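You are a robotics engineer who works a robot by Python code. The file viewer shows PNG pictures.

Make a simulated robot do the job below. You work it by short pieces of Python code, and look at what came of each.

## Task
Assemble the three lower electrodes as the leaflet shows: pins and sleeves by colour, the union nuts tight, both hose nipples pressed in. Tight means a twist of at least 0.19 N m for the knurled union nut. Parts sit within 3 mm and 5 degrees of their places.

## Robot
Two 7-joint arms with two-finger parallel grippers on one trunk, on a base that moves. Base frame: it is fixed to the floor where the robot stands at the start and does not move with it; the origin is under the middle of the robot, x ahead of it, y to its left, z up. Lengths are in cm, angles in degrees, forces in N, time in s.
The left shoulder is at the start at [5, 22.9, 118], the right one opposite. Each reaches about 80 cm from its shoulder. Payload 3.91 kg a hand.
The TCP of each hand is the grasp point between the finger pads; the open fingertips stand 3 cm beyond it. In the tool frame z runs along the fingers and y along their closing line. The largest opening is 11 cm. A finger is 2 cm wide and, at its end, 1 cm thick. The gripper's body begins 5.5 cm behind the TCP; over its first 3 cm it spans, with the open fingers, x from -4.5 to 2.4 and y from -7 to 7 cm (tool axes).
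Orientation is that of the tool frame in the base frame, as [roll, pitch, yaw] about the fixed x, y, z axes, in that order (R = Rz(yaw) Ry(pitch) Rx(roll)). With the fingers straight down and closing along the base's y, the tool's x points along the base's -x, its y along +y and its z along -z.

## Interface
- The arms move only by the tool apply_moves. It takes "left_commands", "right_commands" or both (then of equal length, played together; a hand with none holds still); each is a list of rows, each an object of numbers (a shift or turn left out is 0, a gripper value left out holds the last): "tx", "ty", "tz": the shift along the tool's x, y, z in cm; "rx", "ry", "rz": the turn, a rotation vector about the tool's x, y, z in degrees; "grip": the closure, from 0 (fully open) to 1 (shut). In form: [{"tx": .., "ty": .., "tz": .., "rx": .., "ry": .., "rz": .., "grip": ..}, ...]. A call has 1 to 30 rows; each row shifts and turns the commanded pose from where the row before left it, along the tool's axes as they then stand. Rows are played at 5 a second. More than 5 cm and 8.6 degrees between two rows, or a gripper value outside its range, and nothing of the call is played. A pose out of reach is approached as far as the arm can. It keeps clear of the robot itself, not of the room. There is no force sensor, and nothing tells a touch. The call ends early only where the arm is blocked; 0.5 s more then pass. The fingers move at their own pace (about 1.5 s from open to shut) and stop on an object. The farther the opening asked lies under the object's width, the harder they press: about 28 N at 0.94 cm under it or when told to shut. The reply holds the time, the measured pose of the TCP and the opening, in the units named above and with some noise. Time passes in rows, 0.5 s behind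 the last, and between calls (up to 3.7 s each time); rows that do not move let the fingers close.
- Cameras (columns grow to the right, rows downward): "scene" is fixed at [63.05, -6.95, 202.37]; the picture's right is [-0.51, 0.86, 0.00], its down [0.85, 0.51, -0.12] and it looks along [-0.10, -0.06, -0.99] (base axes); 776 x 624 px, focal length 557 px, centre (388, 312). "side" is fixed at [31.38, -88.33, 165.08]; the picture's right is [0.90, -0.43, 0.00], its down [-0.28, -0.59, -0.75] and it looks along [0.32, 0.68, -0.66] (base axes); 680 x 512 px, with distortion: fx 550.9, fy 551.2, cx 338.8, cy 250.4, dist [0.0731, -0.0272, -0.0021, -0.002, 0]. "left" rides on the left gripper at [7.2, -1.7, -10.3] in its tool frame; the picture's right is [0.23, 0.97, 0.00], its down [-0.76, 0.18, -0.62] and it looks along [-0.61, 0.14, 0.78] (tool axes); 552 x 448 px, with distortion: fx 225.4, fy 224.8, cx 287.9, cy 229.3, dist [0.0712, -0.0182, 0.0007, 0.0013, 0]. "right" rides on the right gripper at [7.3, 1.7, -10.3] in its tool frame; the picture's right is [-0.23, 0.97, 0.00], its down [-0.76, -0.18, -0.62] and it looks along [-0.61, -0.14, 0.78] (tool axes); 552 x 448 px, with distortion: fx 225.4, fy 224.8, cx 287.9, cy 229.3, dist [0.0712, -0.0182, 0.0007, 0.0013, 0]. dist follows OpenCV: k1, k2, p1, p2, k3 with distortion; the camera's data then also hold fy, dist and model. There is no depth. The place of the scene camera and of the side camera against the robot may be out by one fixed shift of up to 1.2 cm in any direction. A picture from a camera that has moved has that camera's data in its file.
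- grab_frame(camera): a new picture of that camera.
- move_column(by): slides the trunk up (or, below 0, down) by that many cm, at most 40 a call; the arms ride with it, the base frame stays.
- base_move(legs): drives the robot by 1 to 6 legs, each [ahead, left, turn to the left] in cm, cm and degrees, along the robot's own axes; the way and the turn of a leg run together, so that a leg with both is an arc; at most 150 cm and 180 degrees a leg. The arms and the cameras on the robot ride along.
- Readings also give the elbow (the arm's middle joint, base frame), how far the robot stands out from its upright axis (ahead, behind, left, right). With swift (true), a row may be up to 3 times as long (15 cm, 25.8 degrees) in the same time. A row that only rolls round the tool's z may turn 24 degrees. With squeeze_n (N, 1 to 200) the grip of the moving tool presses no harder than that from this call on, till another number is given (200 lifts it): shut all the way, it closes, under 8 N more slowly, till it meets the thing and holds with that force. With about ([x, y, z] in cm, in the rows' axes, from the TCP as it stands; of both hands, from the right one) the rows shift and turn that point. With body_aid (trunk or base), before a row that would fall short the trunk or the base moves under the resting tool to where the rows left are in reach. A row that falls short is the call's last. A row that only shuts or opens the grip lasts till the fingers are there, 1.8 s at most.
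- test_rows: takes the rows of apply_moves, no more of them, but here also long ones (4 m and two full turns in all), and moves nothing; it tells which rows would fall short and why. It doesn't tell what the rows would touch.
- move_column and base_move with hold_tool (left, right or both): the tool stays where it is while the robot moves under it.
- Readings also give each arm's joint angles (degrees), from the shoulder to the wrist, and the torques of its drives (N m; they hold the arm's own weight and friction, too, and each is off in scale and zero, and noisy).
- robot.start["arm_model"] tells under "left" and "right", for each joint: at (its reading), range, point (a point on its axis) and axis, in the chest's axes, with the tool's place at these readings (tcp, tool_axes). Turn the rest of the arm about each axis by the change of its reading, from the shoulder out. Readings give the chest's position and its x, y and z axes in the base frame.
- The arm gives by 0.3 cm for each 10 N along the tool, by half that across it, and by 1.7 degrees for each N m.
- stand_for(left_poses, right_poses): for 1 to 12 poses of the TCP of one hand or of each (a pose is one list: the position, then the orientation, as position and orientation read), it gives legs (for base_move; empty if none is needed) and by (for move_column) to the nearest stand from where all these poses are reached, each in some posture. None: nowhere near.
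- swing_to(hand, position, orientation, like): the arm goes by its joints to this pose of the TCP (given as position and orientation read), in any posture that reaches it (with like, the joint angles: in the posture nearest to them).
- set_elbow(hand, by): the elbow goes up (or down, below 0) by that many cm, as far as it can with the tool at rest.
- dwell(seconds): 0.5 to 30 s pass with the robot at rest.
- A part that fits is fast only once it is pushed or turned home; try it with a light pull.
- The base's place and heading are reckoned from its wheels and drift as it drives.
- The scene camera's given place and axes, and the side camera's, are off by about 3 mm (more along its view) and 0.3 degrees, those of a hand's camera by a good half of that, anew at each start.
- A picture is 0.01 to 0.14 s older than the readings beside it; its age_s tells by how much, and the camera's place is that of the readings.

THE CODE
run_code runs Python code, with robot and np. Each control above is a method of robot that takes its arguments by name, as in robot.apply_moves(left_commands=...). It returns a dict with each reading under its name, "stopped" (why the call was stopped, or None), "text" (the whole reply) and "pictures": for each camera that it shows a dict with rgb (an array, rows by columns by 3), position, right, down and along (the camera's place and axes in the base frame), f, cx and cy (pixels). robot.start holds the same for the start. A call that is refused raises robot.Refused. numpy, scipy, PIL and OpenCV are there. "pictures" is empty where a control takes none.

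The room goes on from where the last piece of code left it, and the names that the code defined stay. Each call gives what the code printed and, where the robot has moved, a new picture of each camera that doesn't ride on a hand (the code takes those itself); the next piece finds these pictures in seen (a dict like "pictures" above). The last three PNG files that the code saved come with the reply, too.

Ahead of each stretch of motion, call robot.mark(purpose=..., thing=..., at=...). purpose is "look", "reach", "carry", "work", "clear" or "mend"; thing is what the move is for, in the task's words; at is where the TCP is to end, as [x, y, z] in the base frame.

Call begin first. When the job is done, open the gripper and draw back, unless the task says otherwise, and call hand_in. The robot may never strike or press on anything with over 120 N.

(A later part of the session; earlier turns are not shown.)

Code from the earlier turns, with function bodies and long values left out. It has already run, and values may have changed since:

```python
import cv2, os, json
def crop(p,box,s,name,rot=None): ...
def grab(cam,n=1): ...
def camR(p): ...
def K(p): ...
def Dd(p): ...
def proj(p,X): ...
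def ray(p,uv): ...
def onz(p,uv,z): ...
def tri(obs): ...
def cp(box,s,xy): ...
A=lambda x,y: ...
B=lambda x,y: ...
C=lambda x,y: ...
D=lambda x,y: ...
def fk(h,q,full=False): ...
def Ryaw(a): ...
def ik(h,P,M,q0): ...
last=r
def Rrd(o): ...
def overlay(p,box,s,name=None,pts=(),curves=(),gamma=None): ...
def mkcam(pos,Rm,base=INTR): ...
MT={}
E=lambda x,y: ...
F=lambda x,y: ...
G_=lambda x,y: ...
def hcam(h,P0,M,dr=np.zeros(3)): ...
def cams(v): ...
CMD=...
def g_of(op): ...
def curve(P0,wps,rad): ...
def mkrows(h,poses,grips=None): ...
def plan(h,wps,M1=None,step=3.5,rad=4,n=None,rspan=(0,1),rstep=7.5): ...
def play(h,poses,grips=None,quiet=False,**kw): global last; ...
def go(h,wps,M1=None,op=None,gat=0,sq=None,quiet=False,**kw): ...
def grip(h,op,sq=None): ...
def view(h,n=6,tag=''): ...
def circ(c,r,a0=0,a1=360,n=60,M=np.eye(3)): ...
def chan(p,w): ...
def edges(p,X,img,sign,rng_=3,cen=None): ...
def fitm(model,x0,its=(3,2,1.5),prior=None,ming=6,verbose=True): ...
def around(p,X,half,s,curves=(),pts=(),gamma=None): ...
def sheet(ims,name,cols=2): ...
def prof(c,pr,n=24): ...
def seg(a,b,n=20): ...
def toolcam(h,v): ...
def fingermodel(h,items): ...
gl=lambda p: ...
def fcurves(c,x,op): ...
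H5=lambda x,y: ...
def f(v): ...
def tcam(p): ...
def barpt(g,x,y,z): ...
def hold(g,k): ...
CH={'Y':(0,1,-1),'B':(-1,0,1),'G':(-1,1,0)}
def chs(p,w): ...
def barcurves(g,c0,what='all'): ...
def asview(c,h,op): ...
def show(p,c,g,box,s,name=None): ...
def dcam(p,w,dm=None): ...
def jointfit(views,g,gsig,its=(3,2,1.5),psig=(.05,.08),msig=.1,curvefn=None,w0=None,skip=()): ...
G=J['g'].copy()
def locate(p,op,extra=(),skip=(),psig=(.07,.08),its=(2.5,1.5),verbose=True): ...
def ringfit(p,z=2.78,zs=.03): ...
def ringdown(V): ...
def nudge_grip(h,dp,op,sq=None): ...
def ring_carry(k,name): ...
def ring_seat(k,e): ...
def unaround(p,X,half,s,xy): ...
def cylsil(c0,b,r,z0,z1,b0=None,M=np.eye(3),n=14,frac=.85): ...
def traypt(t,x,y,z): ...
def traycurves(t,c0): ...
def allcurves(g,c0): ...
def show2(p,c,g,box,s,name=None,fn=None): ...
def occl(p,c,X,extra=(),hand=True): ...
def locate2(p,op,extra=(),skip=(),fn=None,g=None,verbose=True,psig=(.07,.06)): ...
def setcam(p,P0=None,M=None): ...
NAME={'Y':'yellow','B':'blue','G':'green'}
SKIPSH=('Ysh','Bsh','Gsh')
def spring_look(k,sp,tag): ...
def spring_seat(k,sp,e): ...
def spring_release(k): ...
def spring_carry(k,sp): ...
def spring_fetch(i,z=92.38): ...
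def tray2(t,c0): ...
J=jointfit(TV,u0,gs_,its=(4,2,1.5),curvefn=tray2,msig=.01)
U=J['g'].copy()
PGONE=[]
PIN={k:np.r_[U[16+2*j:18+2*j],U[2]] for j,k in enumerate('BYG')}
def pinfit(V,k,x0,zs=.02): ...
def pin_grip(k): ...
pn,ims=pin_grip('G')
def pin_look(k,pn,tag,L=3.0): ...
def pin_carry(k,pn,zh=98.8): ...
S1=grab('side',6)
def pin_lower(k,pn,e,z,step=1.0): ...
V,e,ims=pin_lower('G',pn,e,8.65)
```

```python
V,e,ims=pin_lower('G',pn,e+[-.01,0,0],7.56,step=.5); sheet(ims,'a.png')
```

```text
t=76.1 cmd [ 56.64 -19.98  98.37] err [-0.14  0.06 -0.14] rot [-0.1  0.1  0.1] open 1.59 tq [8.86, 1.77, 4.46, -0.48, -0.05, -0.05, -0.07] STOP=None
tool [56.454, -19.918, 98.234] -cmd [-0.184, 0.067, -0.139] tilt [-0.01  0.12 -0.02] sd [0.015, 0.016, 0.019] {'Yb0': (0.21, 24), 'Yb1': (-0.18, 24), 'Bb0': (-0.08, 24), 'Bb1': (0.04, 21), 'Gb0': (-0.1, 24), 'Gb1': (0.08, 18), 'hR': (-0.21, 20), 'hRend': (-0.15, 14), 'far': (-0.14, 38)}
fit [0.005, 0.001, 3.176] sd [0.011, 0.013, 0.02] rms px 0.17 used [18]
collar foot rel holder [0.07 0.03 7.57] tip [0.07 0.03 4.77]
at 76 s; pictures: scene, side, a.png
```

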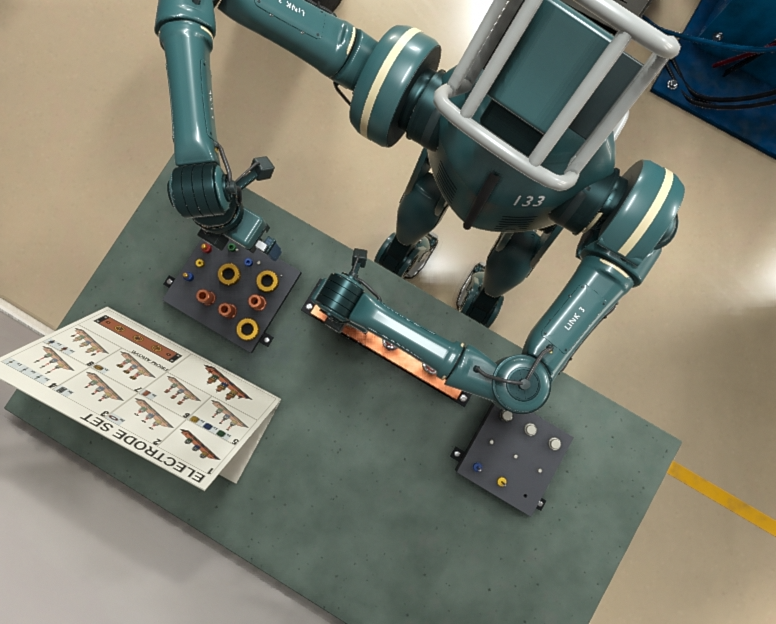

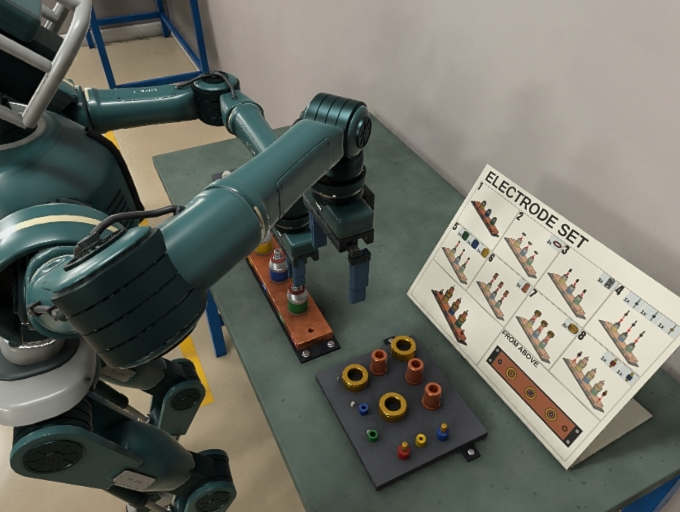

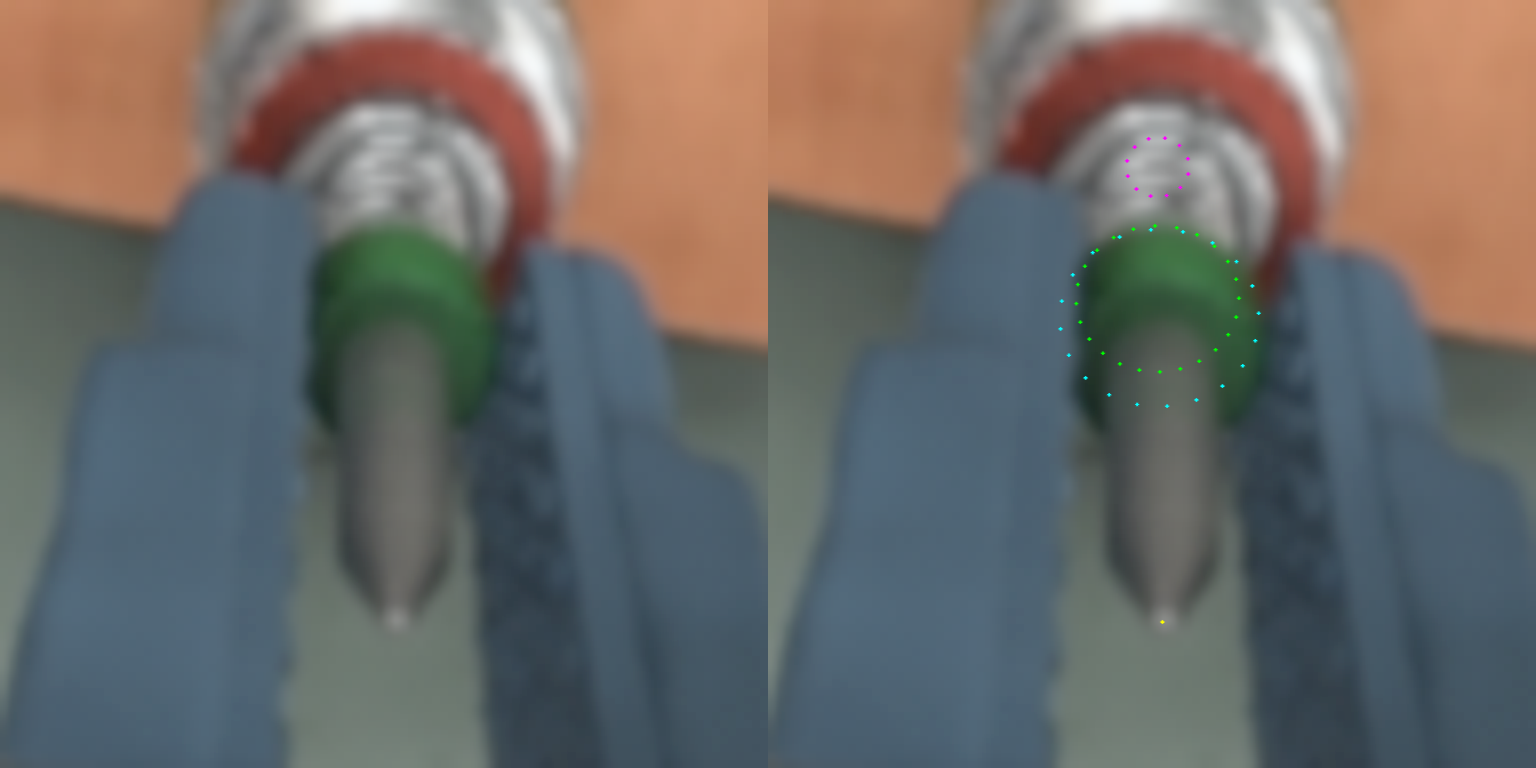

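```python
def pin_release(k,e):
    b=hold(G,k); robot.mark(purpose='clear',thing='%s pin'%NAME[k],at=[b[0],b[1],103])
    nudge_grip('left',[-e[0]*.8,-e[1]*.8,min(0,7.52-e[2])],2.6) if np.abs(e[:2]).max()>.04 else grip('left',2.6)
    V=locate(view('left',8,'pin released '+k),2.6,[(0,0,1,-1,3.3),(0,0,.8,3,6.3)],skip=SKIPSH,verbose=False)
    cv=[circ(b+[0,0,7.56+z],.825,n=20) for z in(.19,.98)]+[(b+[0,0,7.56+4.22])[None]]
    return [around(V,b+[0,0,9],48,8,gamma=.7),around(V,b+[0,0,9],48,8,cv,gamma=.7)]
sheet(pin_release('G',e),'a.png'); S1=grab('side',6); crop(S1,(255,220,335,320),10,'b.png')
```

```text
t=76.8 cmd [ 56.58 -20.01  98.32] err [-0.03  0.06 -0.2 ] rot [-0.1  0.1  0.1] open 2.59 tq [8.87, 1.37, 4.38, -0.71, 0.05, 0.0, -0.08] STOP=None
at 77 s; pictures: scene, side, a.png, b.png
```

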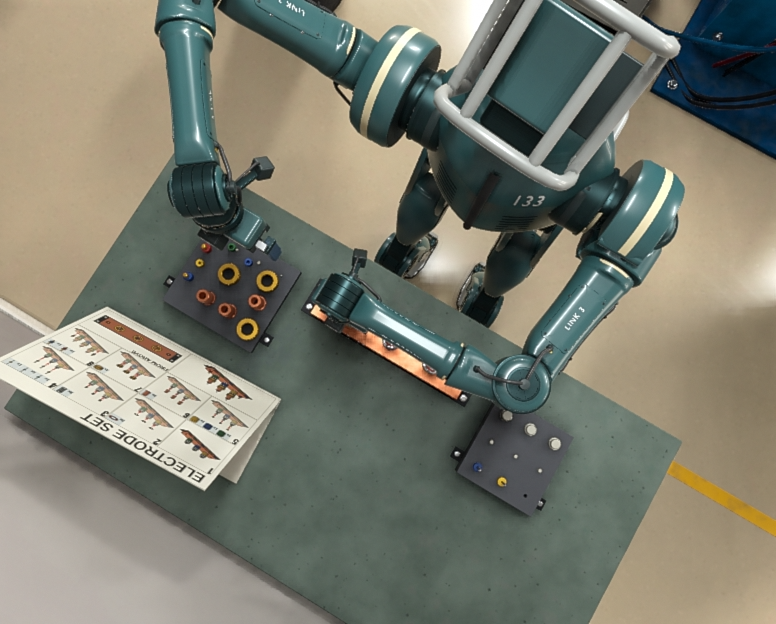

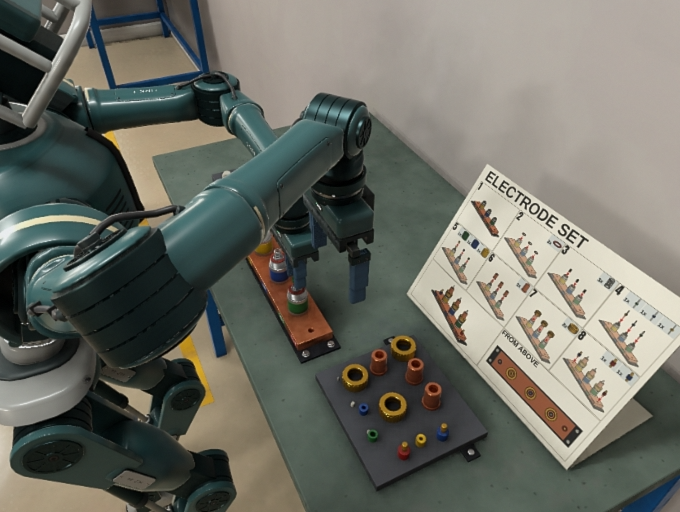

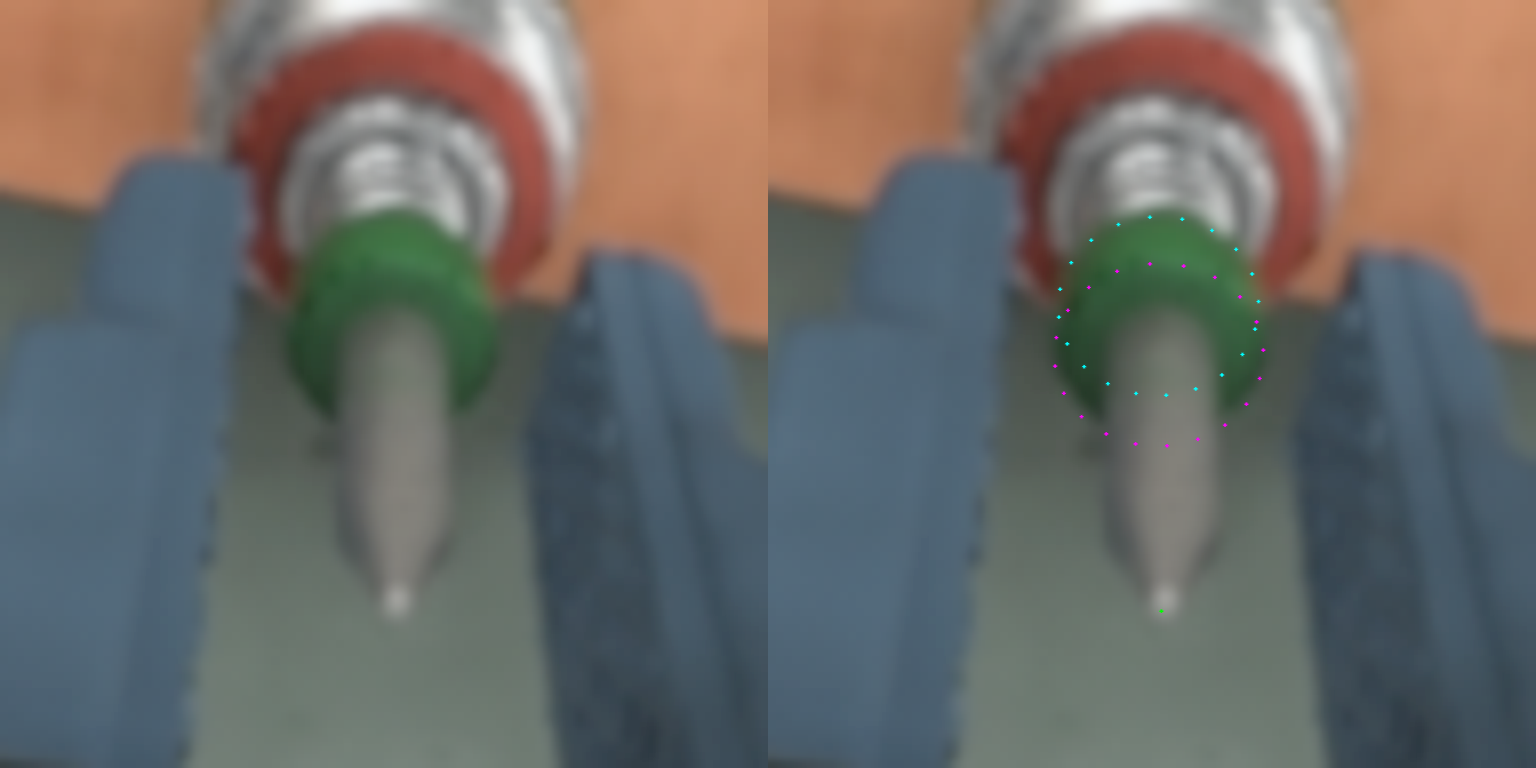

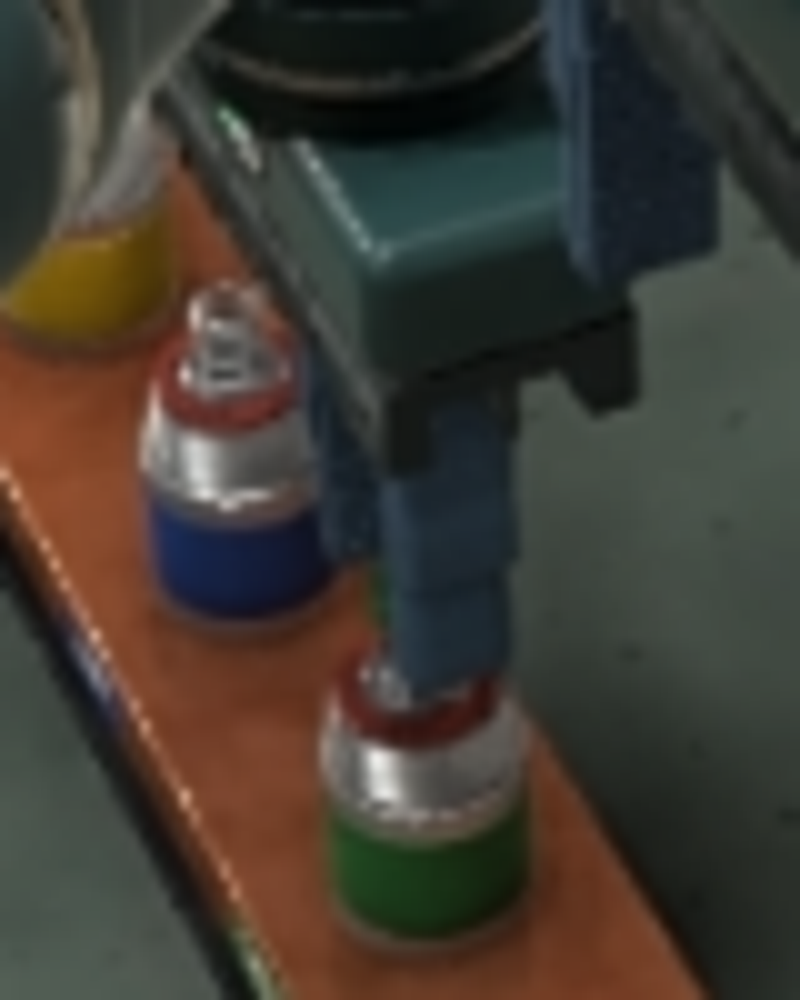

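```python
def pin_fetch(k,off):
    pb=PIN[k]; robot.mark(purpose='reach',thing=NAME[k]+' pin',at=[pb[0],pb[1],91.5])
    P=CMD['left'][0]; t=pb[:2]+off[:2]
    go('left',[[P[0],P[1],105.5],[*t,101],[*t,91.5+off[2]]],rad=3,step=4)
    return pin_grip(k)
pn,ims=pin_fetch('B',np.array([.1,-.05,.17])); sheet(ims,'a.png')
if pn is not None and 1.5<last['left_opening']<1.7:
    V,e,ims=pin_carry('B',pn,98.5); sheet(ims,'b.png')
```

```text
t=80.9 cmd [69.15 17.14 91.67] err [-0.12  0.11 -0.15] rot [-0.1  0.1  0. ] open 2.59 tq [9.07, 2.74, 4.4, 0.01, -0.04, -0.01, -0.04] STOP=None
tool [69.025, 17.162, 91.556] -cmd [-0.123, 0.019, -0.114] tilt [-0.06  0.09  0.01] sd [0.009, 0.01, 0.018] {'sp1t': -0.17, 'sp2t': 0.08, 'sp3t': 0.03, 'CBl': -0.46, 'CBr': -0.09, 'CBb': 0.12, 'CBt': -0.48, 'CYl': 0.03, 'CYr': 0.01, 'CYb': -0.01, 'CYt': -0.18}
collar in tool [-0.03  0.03  3.23]
t=81.9 cmd [69.15 17.14 91.67] err [-0.13  0.11 -0.15] rot [-0.1  0.1  0. ] open 1.59 tq [9.21, 2.29, 4.42, -0.24, 0.05, 0.04, -0.07] STOP=None
tool [69.015, 17.149, 91.588] -cmd [-0.132, 0.006, -0.082] tilt [-0.07  0.08  0.03] sd [0.009, 0.013, 0.021] {'sp1t': -0.06, 'sp2t': 0.09, 'sp3t': -0.01, 'tfar': 0.2, 'CYl': -0.18, 'CYr': 0.31, 'CYb': 0.02, 'CYt': -0.17}
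collar in tool [-0.04  0.05  3.26]
fit [-0.052, 0.027, 3.257] sd [0.011, 0.014, 0.02] rms px 0.1 used [17]
t=85.6 cmd [ 56.33 -10.43 101.76] err [-0.16 -0.11 -0.07] rot [-0.1  0.1  0.1] open 1.59 tq [8.61, 1.61, 4.43, -1.34, -0.03, -0.04, -0.12] STOP=None
tool [56.163, -10.418, 101.651] -cmd [-0.17, 0.012, -0.106] tilt [ 0.08  0.13 -0.03] sd [0.018, 0.02, 0.018] {'Yb0': (0.16, 24), 'Yb1': (0.07, 24), 'Bb0': (-0.29, 24), 'Bb1': (-0.09, 16), 'Gb0': (-0.44, 24), 'Gb1': (-0.09, 19), 'hL': (0.32, 20), 'hLend': (0.19, 14), 'hR': (0.08, 20), 'hRend': (-0.34, 12), 'far': (-0.17, 44)}
fit [-0.05, 0.035, 3.257] sd [0.011, 0.014, 0.02] rms px 0.1 used [17]
collar foot rel holder [-0.09  0.05 10.91] tip [-0.1   0.06  7.91]
at 86 s; pictures: scene, side, a.png, b.png
```

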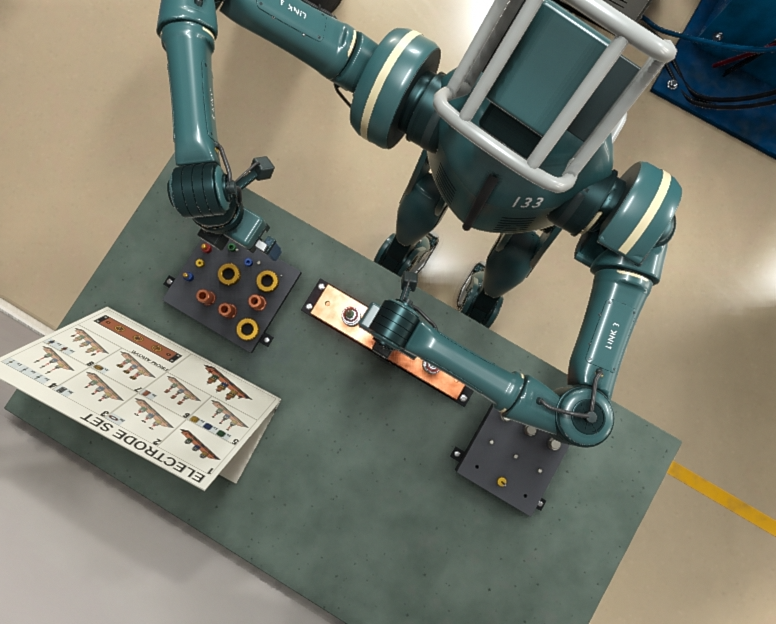

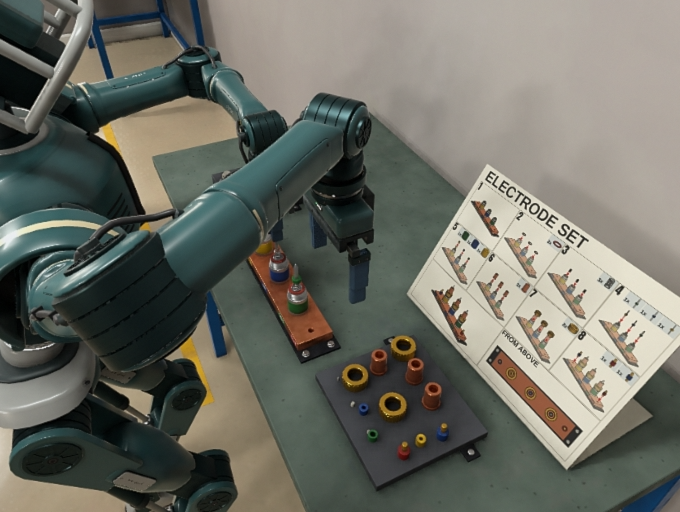

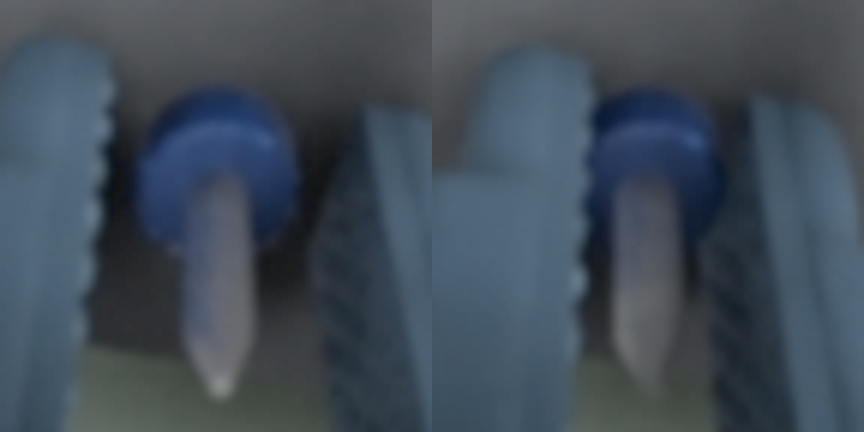

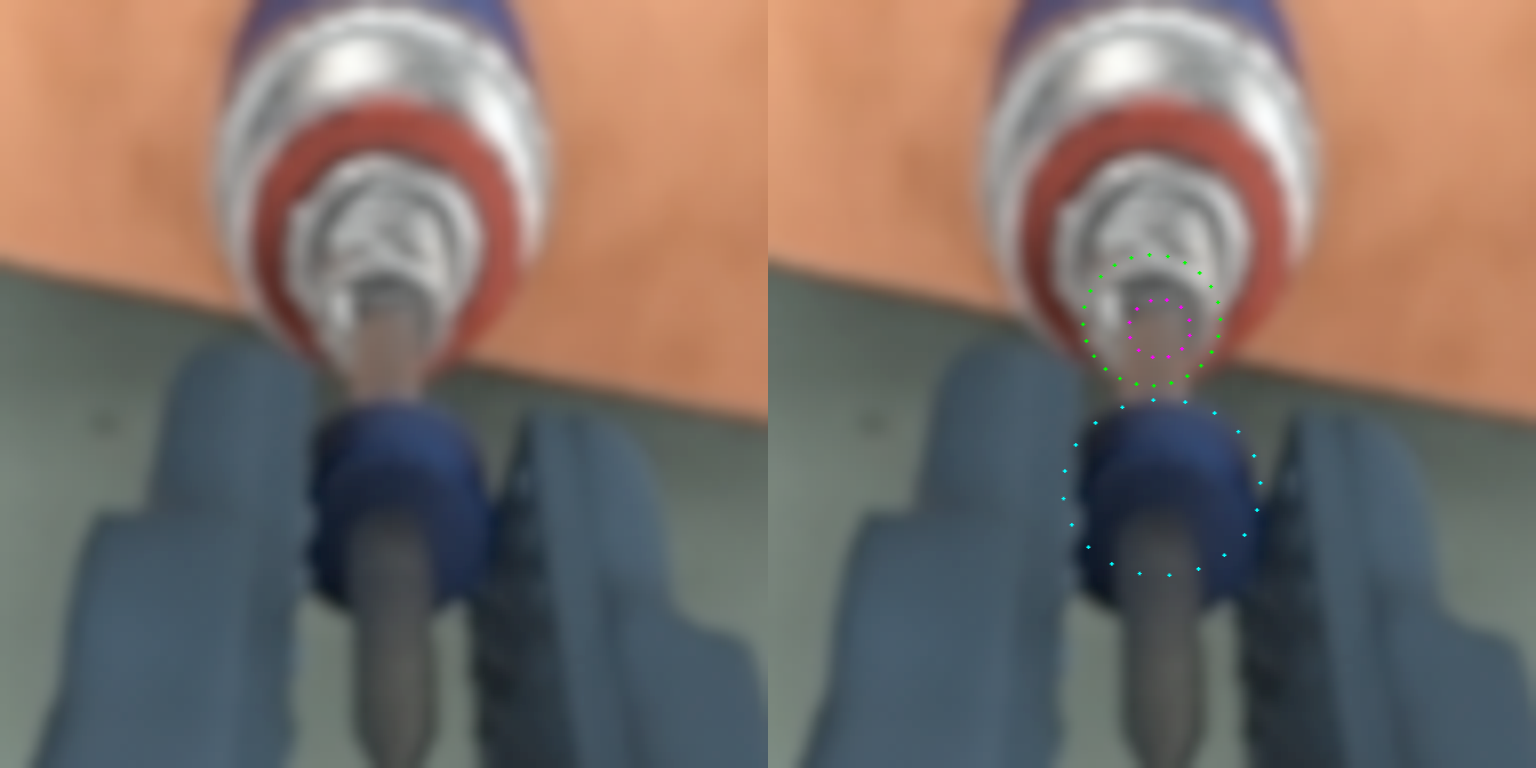

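```python
V,e,ims=pin_lower('B',pn,e-[0,.015,0],8.6)
if np.hypot(*e[:2])<.12:
    V,e,ims=pin_lower('B',pn,e*[.8,.8,1],7.5,step=.5)
sheet(ims,'a.png')
```

```text
t=86.8 cmd [ 56.42 -10.47  99.45] err [-0.08 -0.04 -0.19] rot [-0.1  0.1  0. ] open 1.59 tq [8.72, 1.46, 4.48, -0.73, -0.04, -0.04, -0.08] STOP=None
tool [56.356, -10.457, 99.293] -cmd [-0.067, 0.009, -0.153] tilt [ 0.07  0.1  -0.07] sd [0.015, 0.017, 0.015] {'Yb0': (0.17, 22), 'Yb1': (0.02, 24), 'Bb0': (-0.35, 24), 'Bb1': (-0.0, 18), 'Gb0': (-0.32, 24), 'Gb1': (-0.17, 19), 'hL': (0.19, 14), 'hLend': (0.08, 14), 'hR': (0.23, 20), 'hRend': (-0.28, 12), 'far': (-0.11, 39)}
fit [-0.071, 0.051, 3.257] sd [0.011, 0.014, 0.02] rms px 0.12 used [17]
collar foot rel holder [0.13 0.03 8.55] tip [0.12 0.03 5.75]
at 87 s; pictures: scene, side, a.png
```

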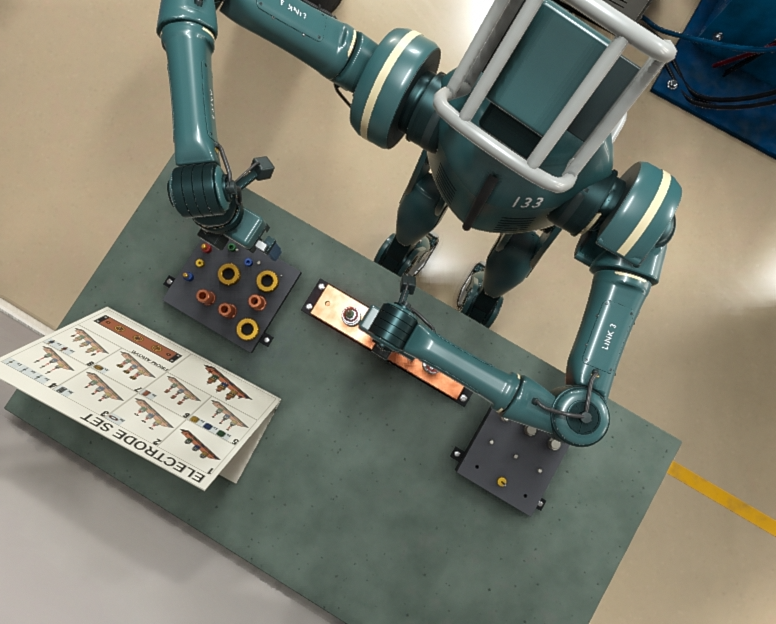

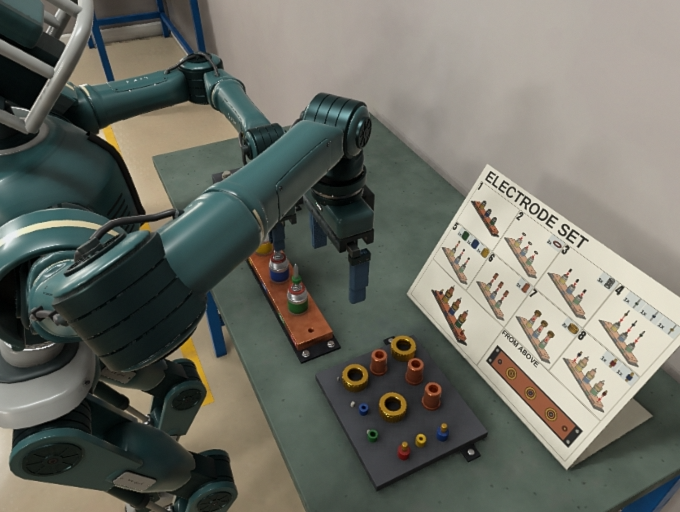

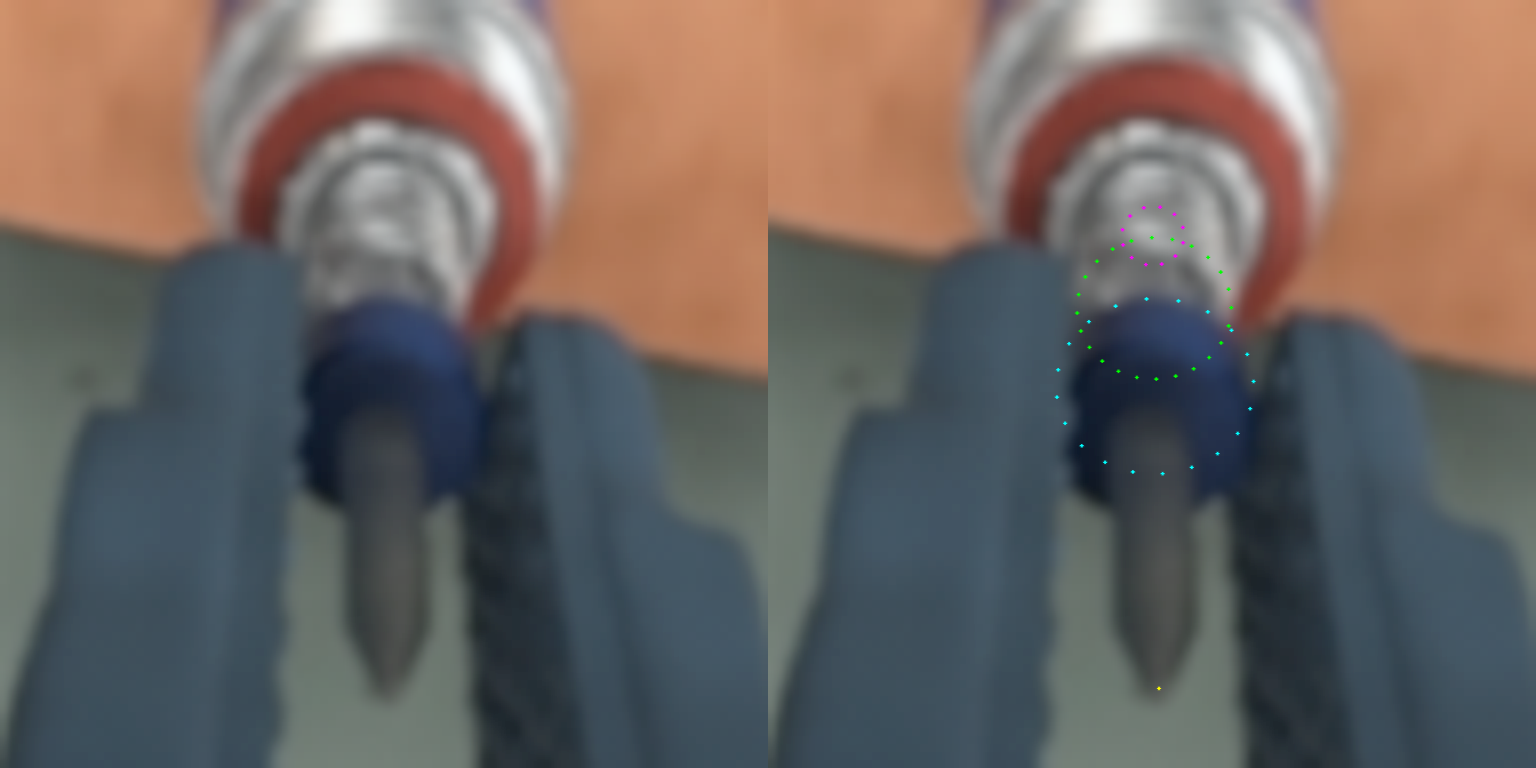

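```python
V,e,ims=pin_lower('B',pn,e*[.72,.3,1],7.5,step=.5)
if np.hypot(*e[:2])<.12 and e[2]<7.6: ims+=pin_release('B',e*[.7,.5,1])
sheet(ims,'a.png')
```

```text
t=87.7 cmd [ 56.33 -10.47  98.39] err [ 0.06  0.07 -0.12] rot [-0.1  0.1  0.1] open 1.59 tq [8.8, 0.93, 4.42, -0.63, 0.03, -0.04, -0.08] STOP=None
tool [56.26, -10.447, 98.202] -cmd [-0.072, 0.028, -0.192] tilt [ 0.07  0.12 -0.03] sd [0.014, 0.015, 0.013] {'Yb0': (0.16, 23), 'Yb1': (-0.05, 24), 'Bb0': (-0.29, 24), 'Bb1': (-0.07, 18), 'Gb0': (-0.3, 24), 'Gb1': (-0.07, 20), 'hL': (0.11, 14), 'hLend': (0.02, 14), 'hR': (0.17, 20), 'hRend': (-0.26, 13), 'far': (-0.17, 37)}
fit [-0.085, 0.014, 3.257] sd [0.011, 0.014, 0.02] rms px 0.13 used [18]
collar foot rel holder [0.04 0.   7.46] tip [0.04 0.   4.66]
t=88.5 cmd [ 56.33 -10.47  98.39] err [ 0.05  0.06 -0.12] rot [-0.1  0.1  0. ] open 2.59 tq [8.85, 1.53, 4.41, -0.71, 0.04, 0.0, -0.07] STOP=None
at 89 s; pictures: scene, side, a.png
```

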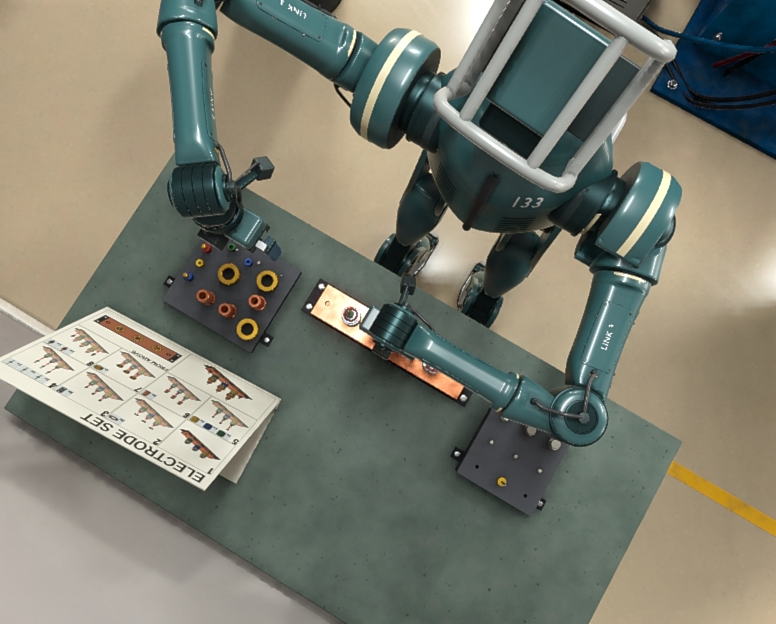

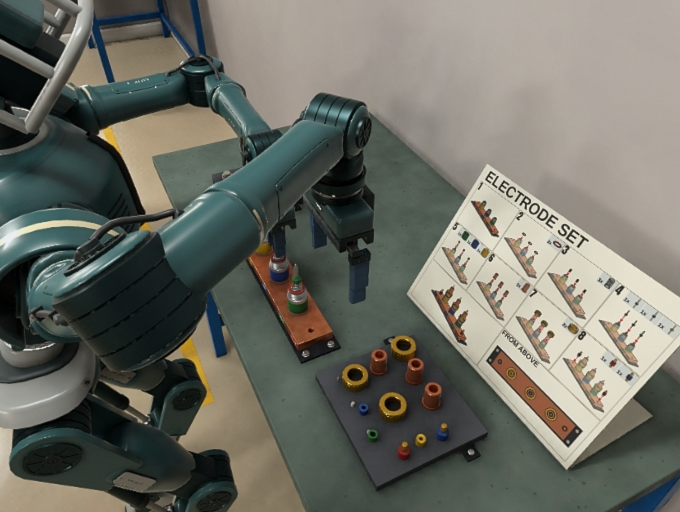

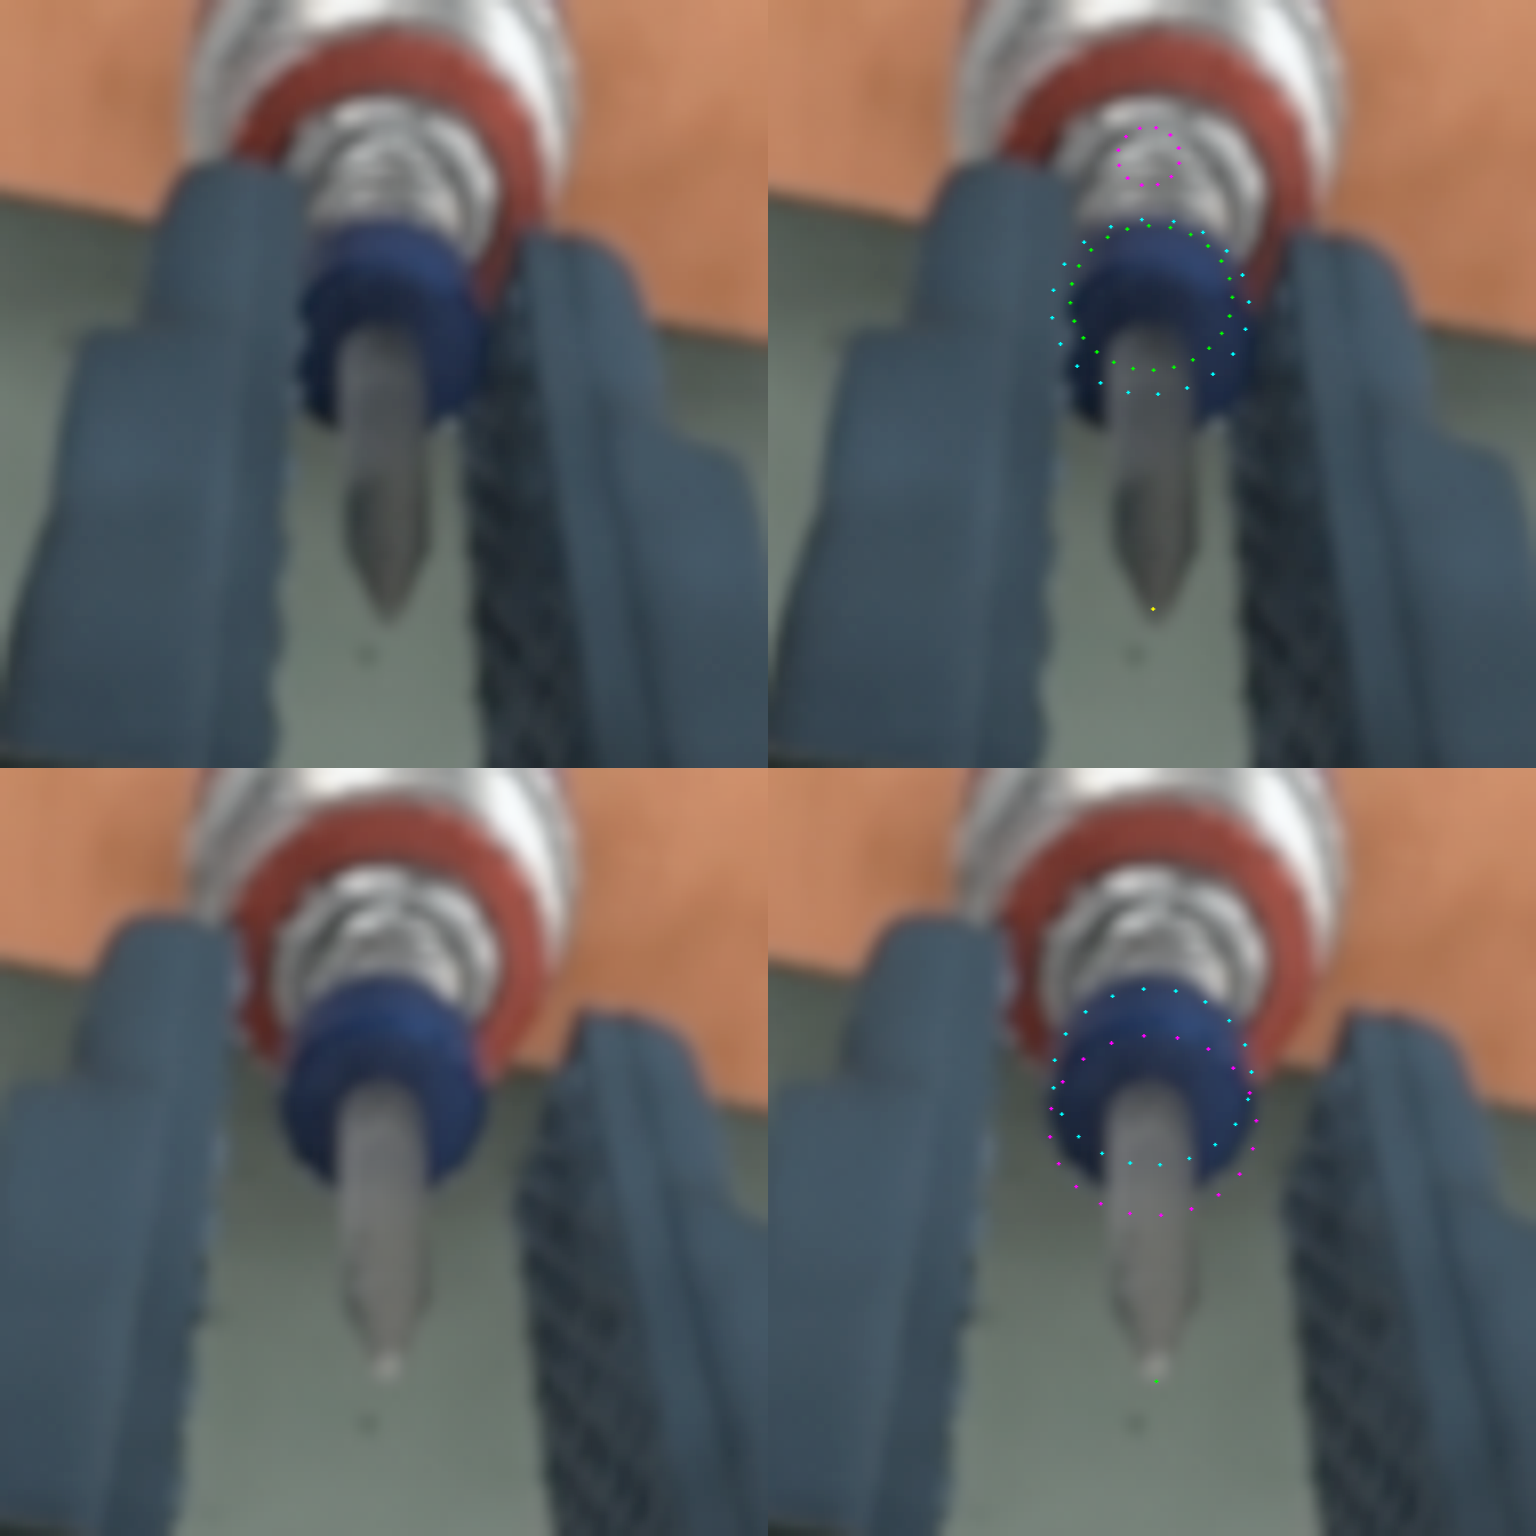

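```python
pn,ims=pin_fetch('Y',np.array([.11,-.04,.15])); sheet(ims,'a.png')
if pn is not None and 1.5<last['left_opening']<1.7:
    V,e,ims=pin_carry('Y',pn,98.4); sheet(ims,'b.png')
```

```text
t=92.3 cmd [69.1  22.65 91.65] err [-0.21 -0.01 -0.3 ] rot [ 0.   0.2 -0.1] open 2.59 tq [8.63, 2.34, 4.36, -0.36, -0.04, -0.03, -0.03] STOP=None
tool [69.064, 22.667, 91.463] -cmd [-0.036, 0.012, -0.187] tilt [ 0.01  0.15 -0.06] sd [0.008, 0.008, 0.016] {'sp1t': -0.1, 'sp2t': -0.47, 'sp3t': 0.06, 'CYl': -0.28, 'CYr': -0.19, 'CYb': -0.02, 'CYt': -0.48}
collar in tool [0.07 0.03 3.13]
t=93.0 cmd [69.1  22.65 91.65] err [-0.21 -0.01 -0.25] rot [ 0.1  0.2 -0.1] open 1.64 tq [9.09, 2.66, 4.45, -0.18, 0.05, 0.05, -0.1] STOP=None
tool [69.059, 22.662, 91.518] -cmd [-0.041, 0.007, -0.132] tilt [ 0.09  0.15 -0.08] sd [0.008, 0.01, 0.016] {'sp1t': -0.14, 'sp2t': -0.13, 'sp3t': 0.08, 'tfar': -0.12}
collar in tool [0.06 0.03 3.19]
fit [0.071, 0.023, 3.188] sd [0.011, 0.011, 0.02] rms px 0.13 used [20]
t=96.9 cmd [ 56.38  -0.91 101.59] err [-0.05  0.08 -0.13] rot [ 0.   0.2 -0.1] open 1.58 tq [8.17, 1.83, 4.16, -1.05, 0.0, -0.02, -0.11] STOP=None
tool [56.296, -0.833, 101.46] -cmd [-0.084, 0.079, -0.128] tilt [ 0.1   0.16 -0.09] sd [0.019, 0.019, 0.022] {'Yb0': (0.08, 24), 'Yb1': (0.13, 24), 'Bb0': (-0.51, 24), 'Bb1': (-0.07, 20), 'Gb0': (0.35, 24), 'Gb1': (0.04, 21), 'hL': (0.09, 20), 'hLend': (-0.02, 14), 'far': (-0.06, 47)}
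fit [0.072, 0.043, 3.188] sd [0.011, 0.013, 0.02] rms px 0.22 used [20]
collar foot rel holder [-0.    0.13 10.79] tip [-0.01  0.13  7.79]
at 97 s; pictures: scene, side, a.png, b.png
```

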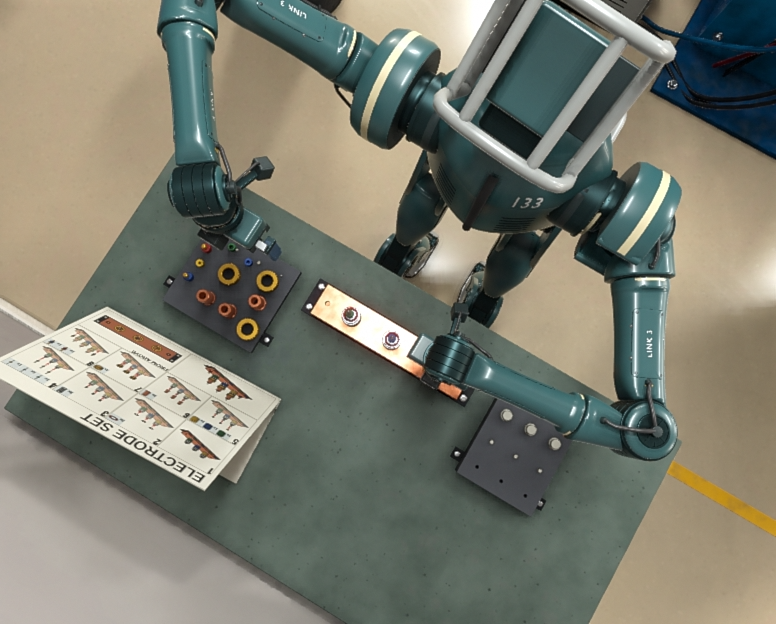

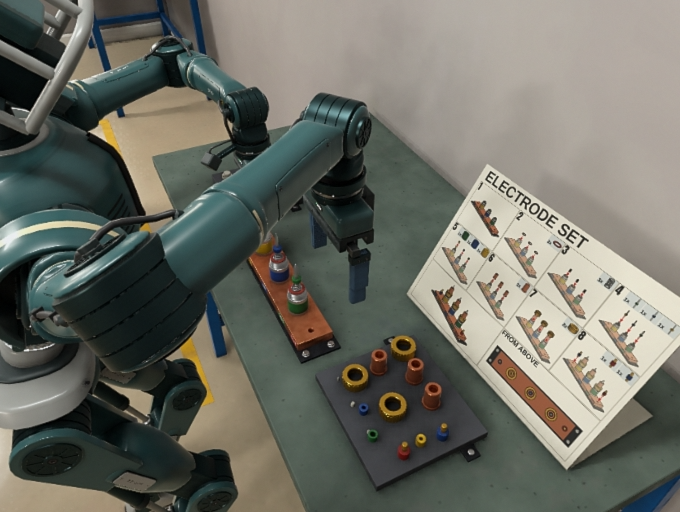

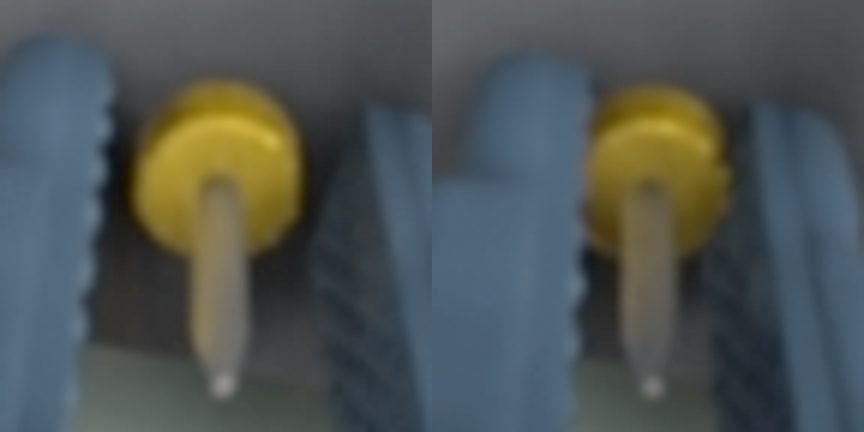

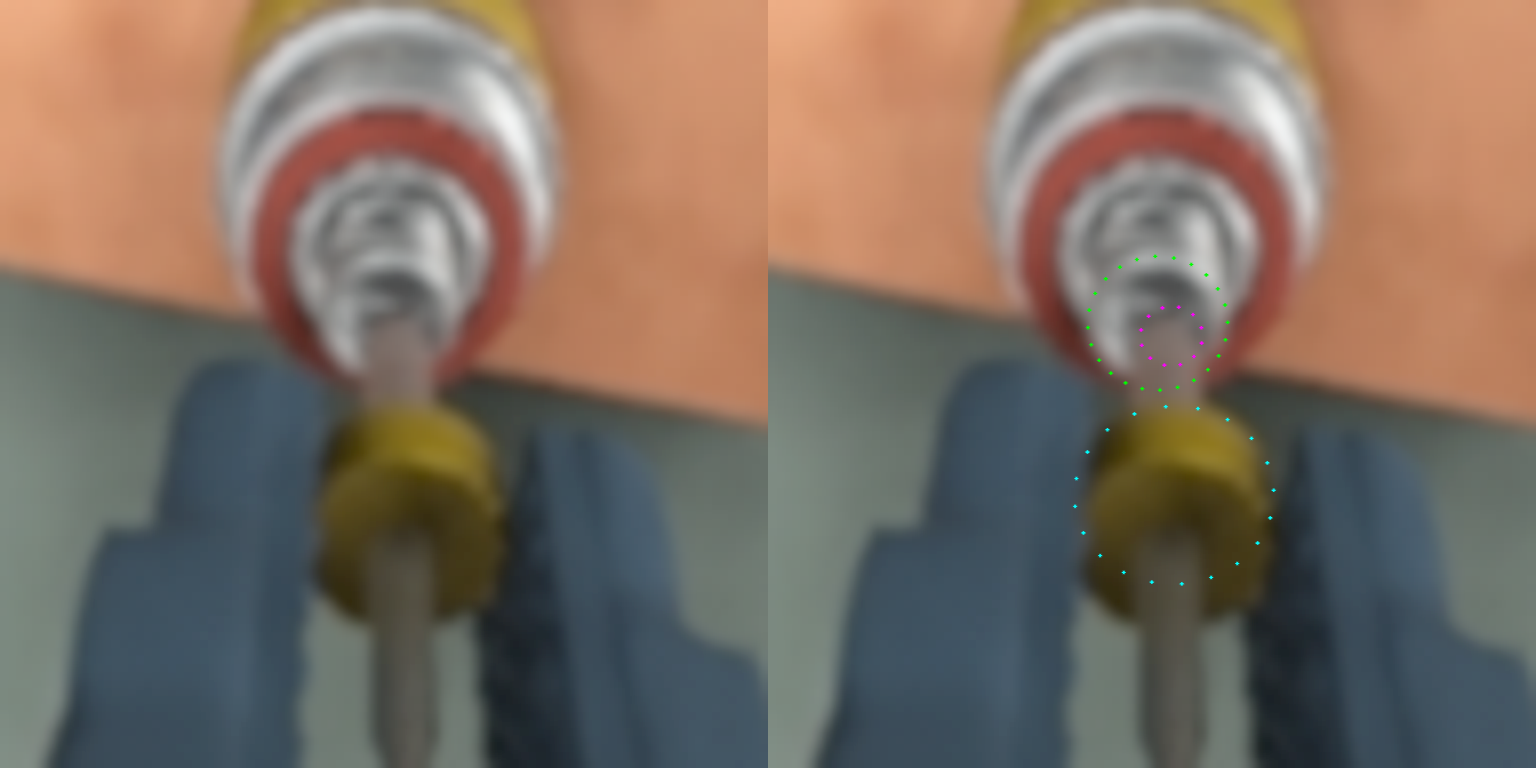

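```python
V,e,ims=pin_lower('Y',pn,e-[0,.03,0],8.6)
if np.hypot(*e[:2])<.15:
    V,e,ims=pin_lower('Y',pn,(e-[0,.02,0])*[.75,.75,1],7.42,step=.5)
    if np.hypot(*e[:2])<.12 and e[2]<7.55: ims+=pin_release('Y',(e-[.02,.02,0])*[.7,.5,1])
sheet([cv2.resize(i,(600,600)) for i in ims],'a.png')
```

```text
t=97.9 cmd [56.38 -1.01 99.4 ] err [-0.09 -0.   -0.08] rot [ 0.1  0.2 -0.1] open 1.58 tq [8.19, 1.77, 4.18, -0.52, -0.08, -0.06, -0.03] STOP=None
tool [56.313, -1.003, 99.315] -cmd [-0.071, 0.005, -0.084] tilt [ 0.15  0.14 -0.1 ] sd [0.016, 0.017, 0.019] {'Yb0': (0.17, 24), 'Yb1': (0.18, 24), 'Bb0': (-0.56, 24), 'Bb1': (0.04, 20), 'Gb0': (0.32, 24), 'Gb1': (-0.05, 21), 'hL': (-0.04, 20), 'hLend': (0.02, 14), 'far': (0.0, 40)}
fit [0.065, 0.047, 3.188] sd [0.011, 0.012, 0.02] rms px 0.13 used [20]
collar foot rel holder [ 0.02 -0.04  8.64] tip [ 0.01 -0.03  5.84]
t=98.9 cmd [56.37 -0.97 98.17] err [-0.08  0.01 -0.25] rot [ 0.   0.2 -0. ] open 1.58 tq [8.39, 1.05, 4.12, -0.46, -0.11, 0.03, -0.07] STOP=None
tool [56.29, -0.912, 98.045] -cmd [-0.078, 0.054, -0.13] tilt [ 0.1   0.14 -0.05] sd [0.014, 0.015, 0.017] {'Yb0': (0.15, 24), 'Yb1': (0.15, 24), 'Bb0': (-0.46, 24), 'Bb1': (0.09, 21), 'Gb0': (0.3, 24), 'Gb1': (-0.06, 18), 'hL': (0.07, 20), 'hLend': (0.01, 14), 'far': (0.01, 40)}
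fit [0.05, 0.017, 3.189] sd [0.012, 0.013, 0.02] rms px 0.23 used [20]
collar foot rel holder [0.01 0.02 7.37] tip [0.01 0.03 4.57]
t=99.5 cmd [56.37 -0.97 98.17] err [-0.09  0.01 -0.25] rot [ 0.   0.2 -0.1] open 2.59 tq [8.39, 1.32, 4.26, -0.54, 0.04, 0.02, -0.07] STOP=None
at 100 s; pictures: scene, side, a.png
```

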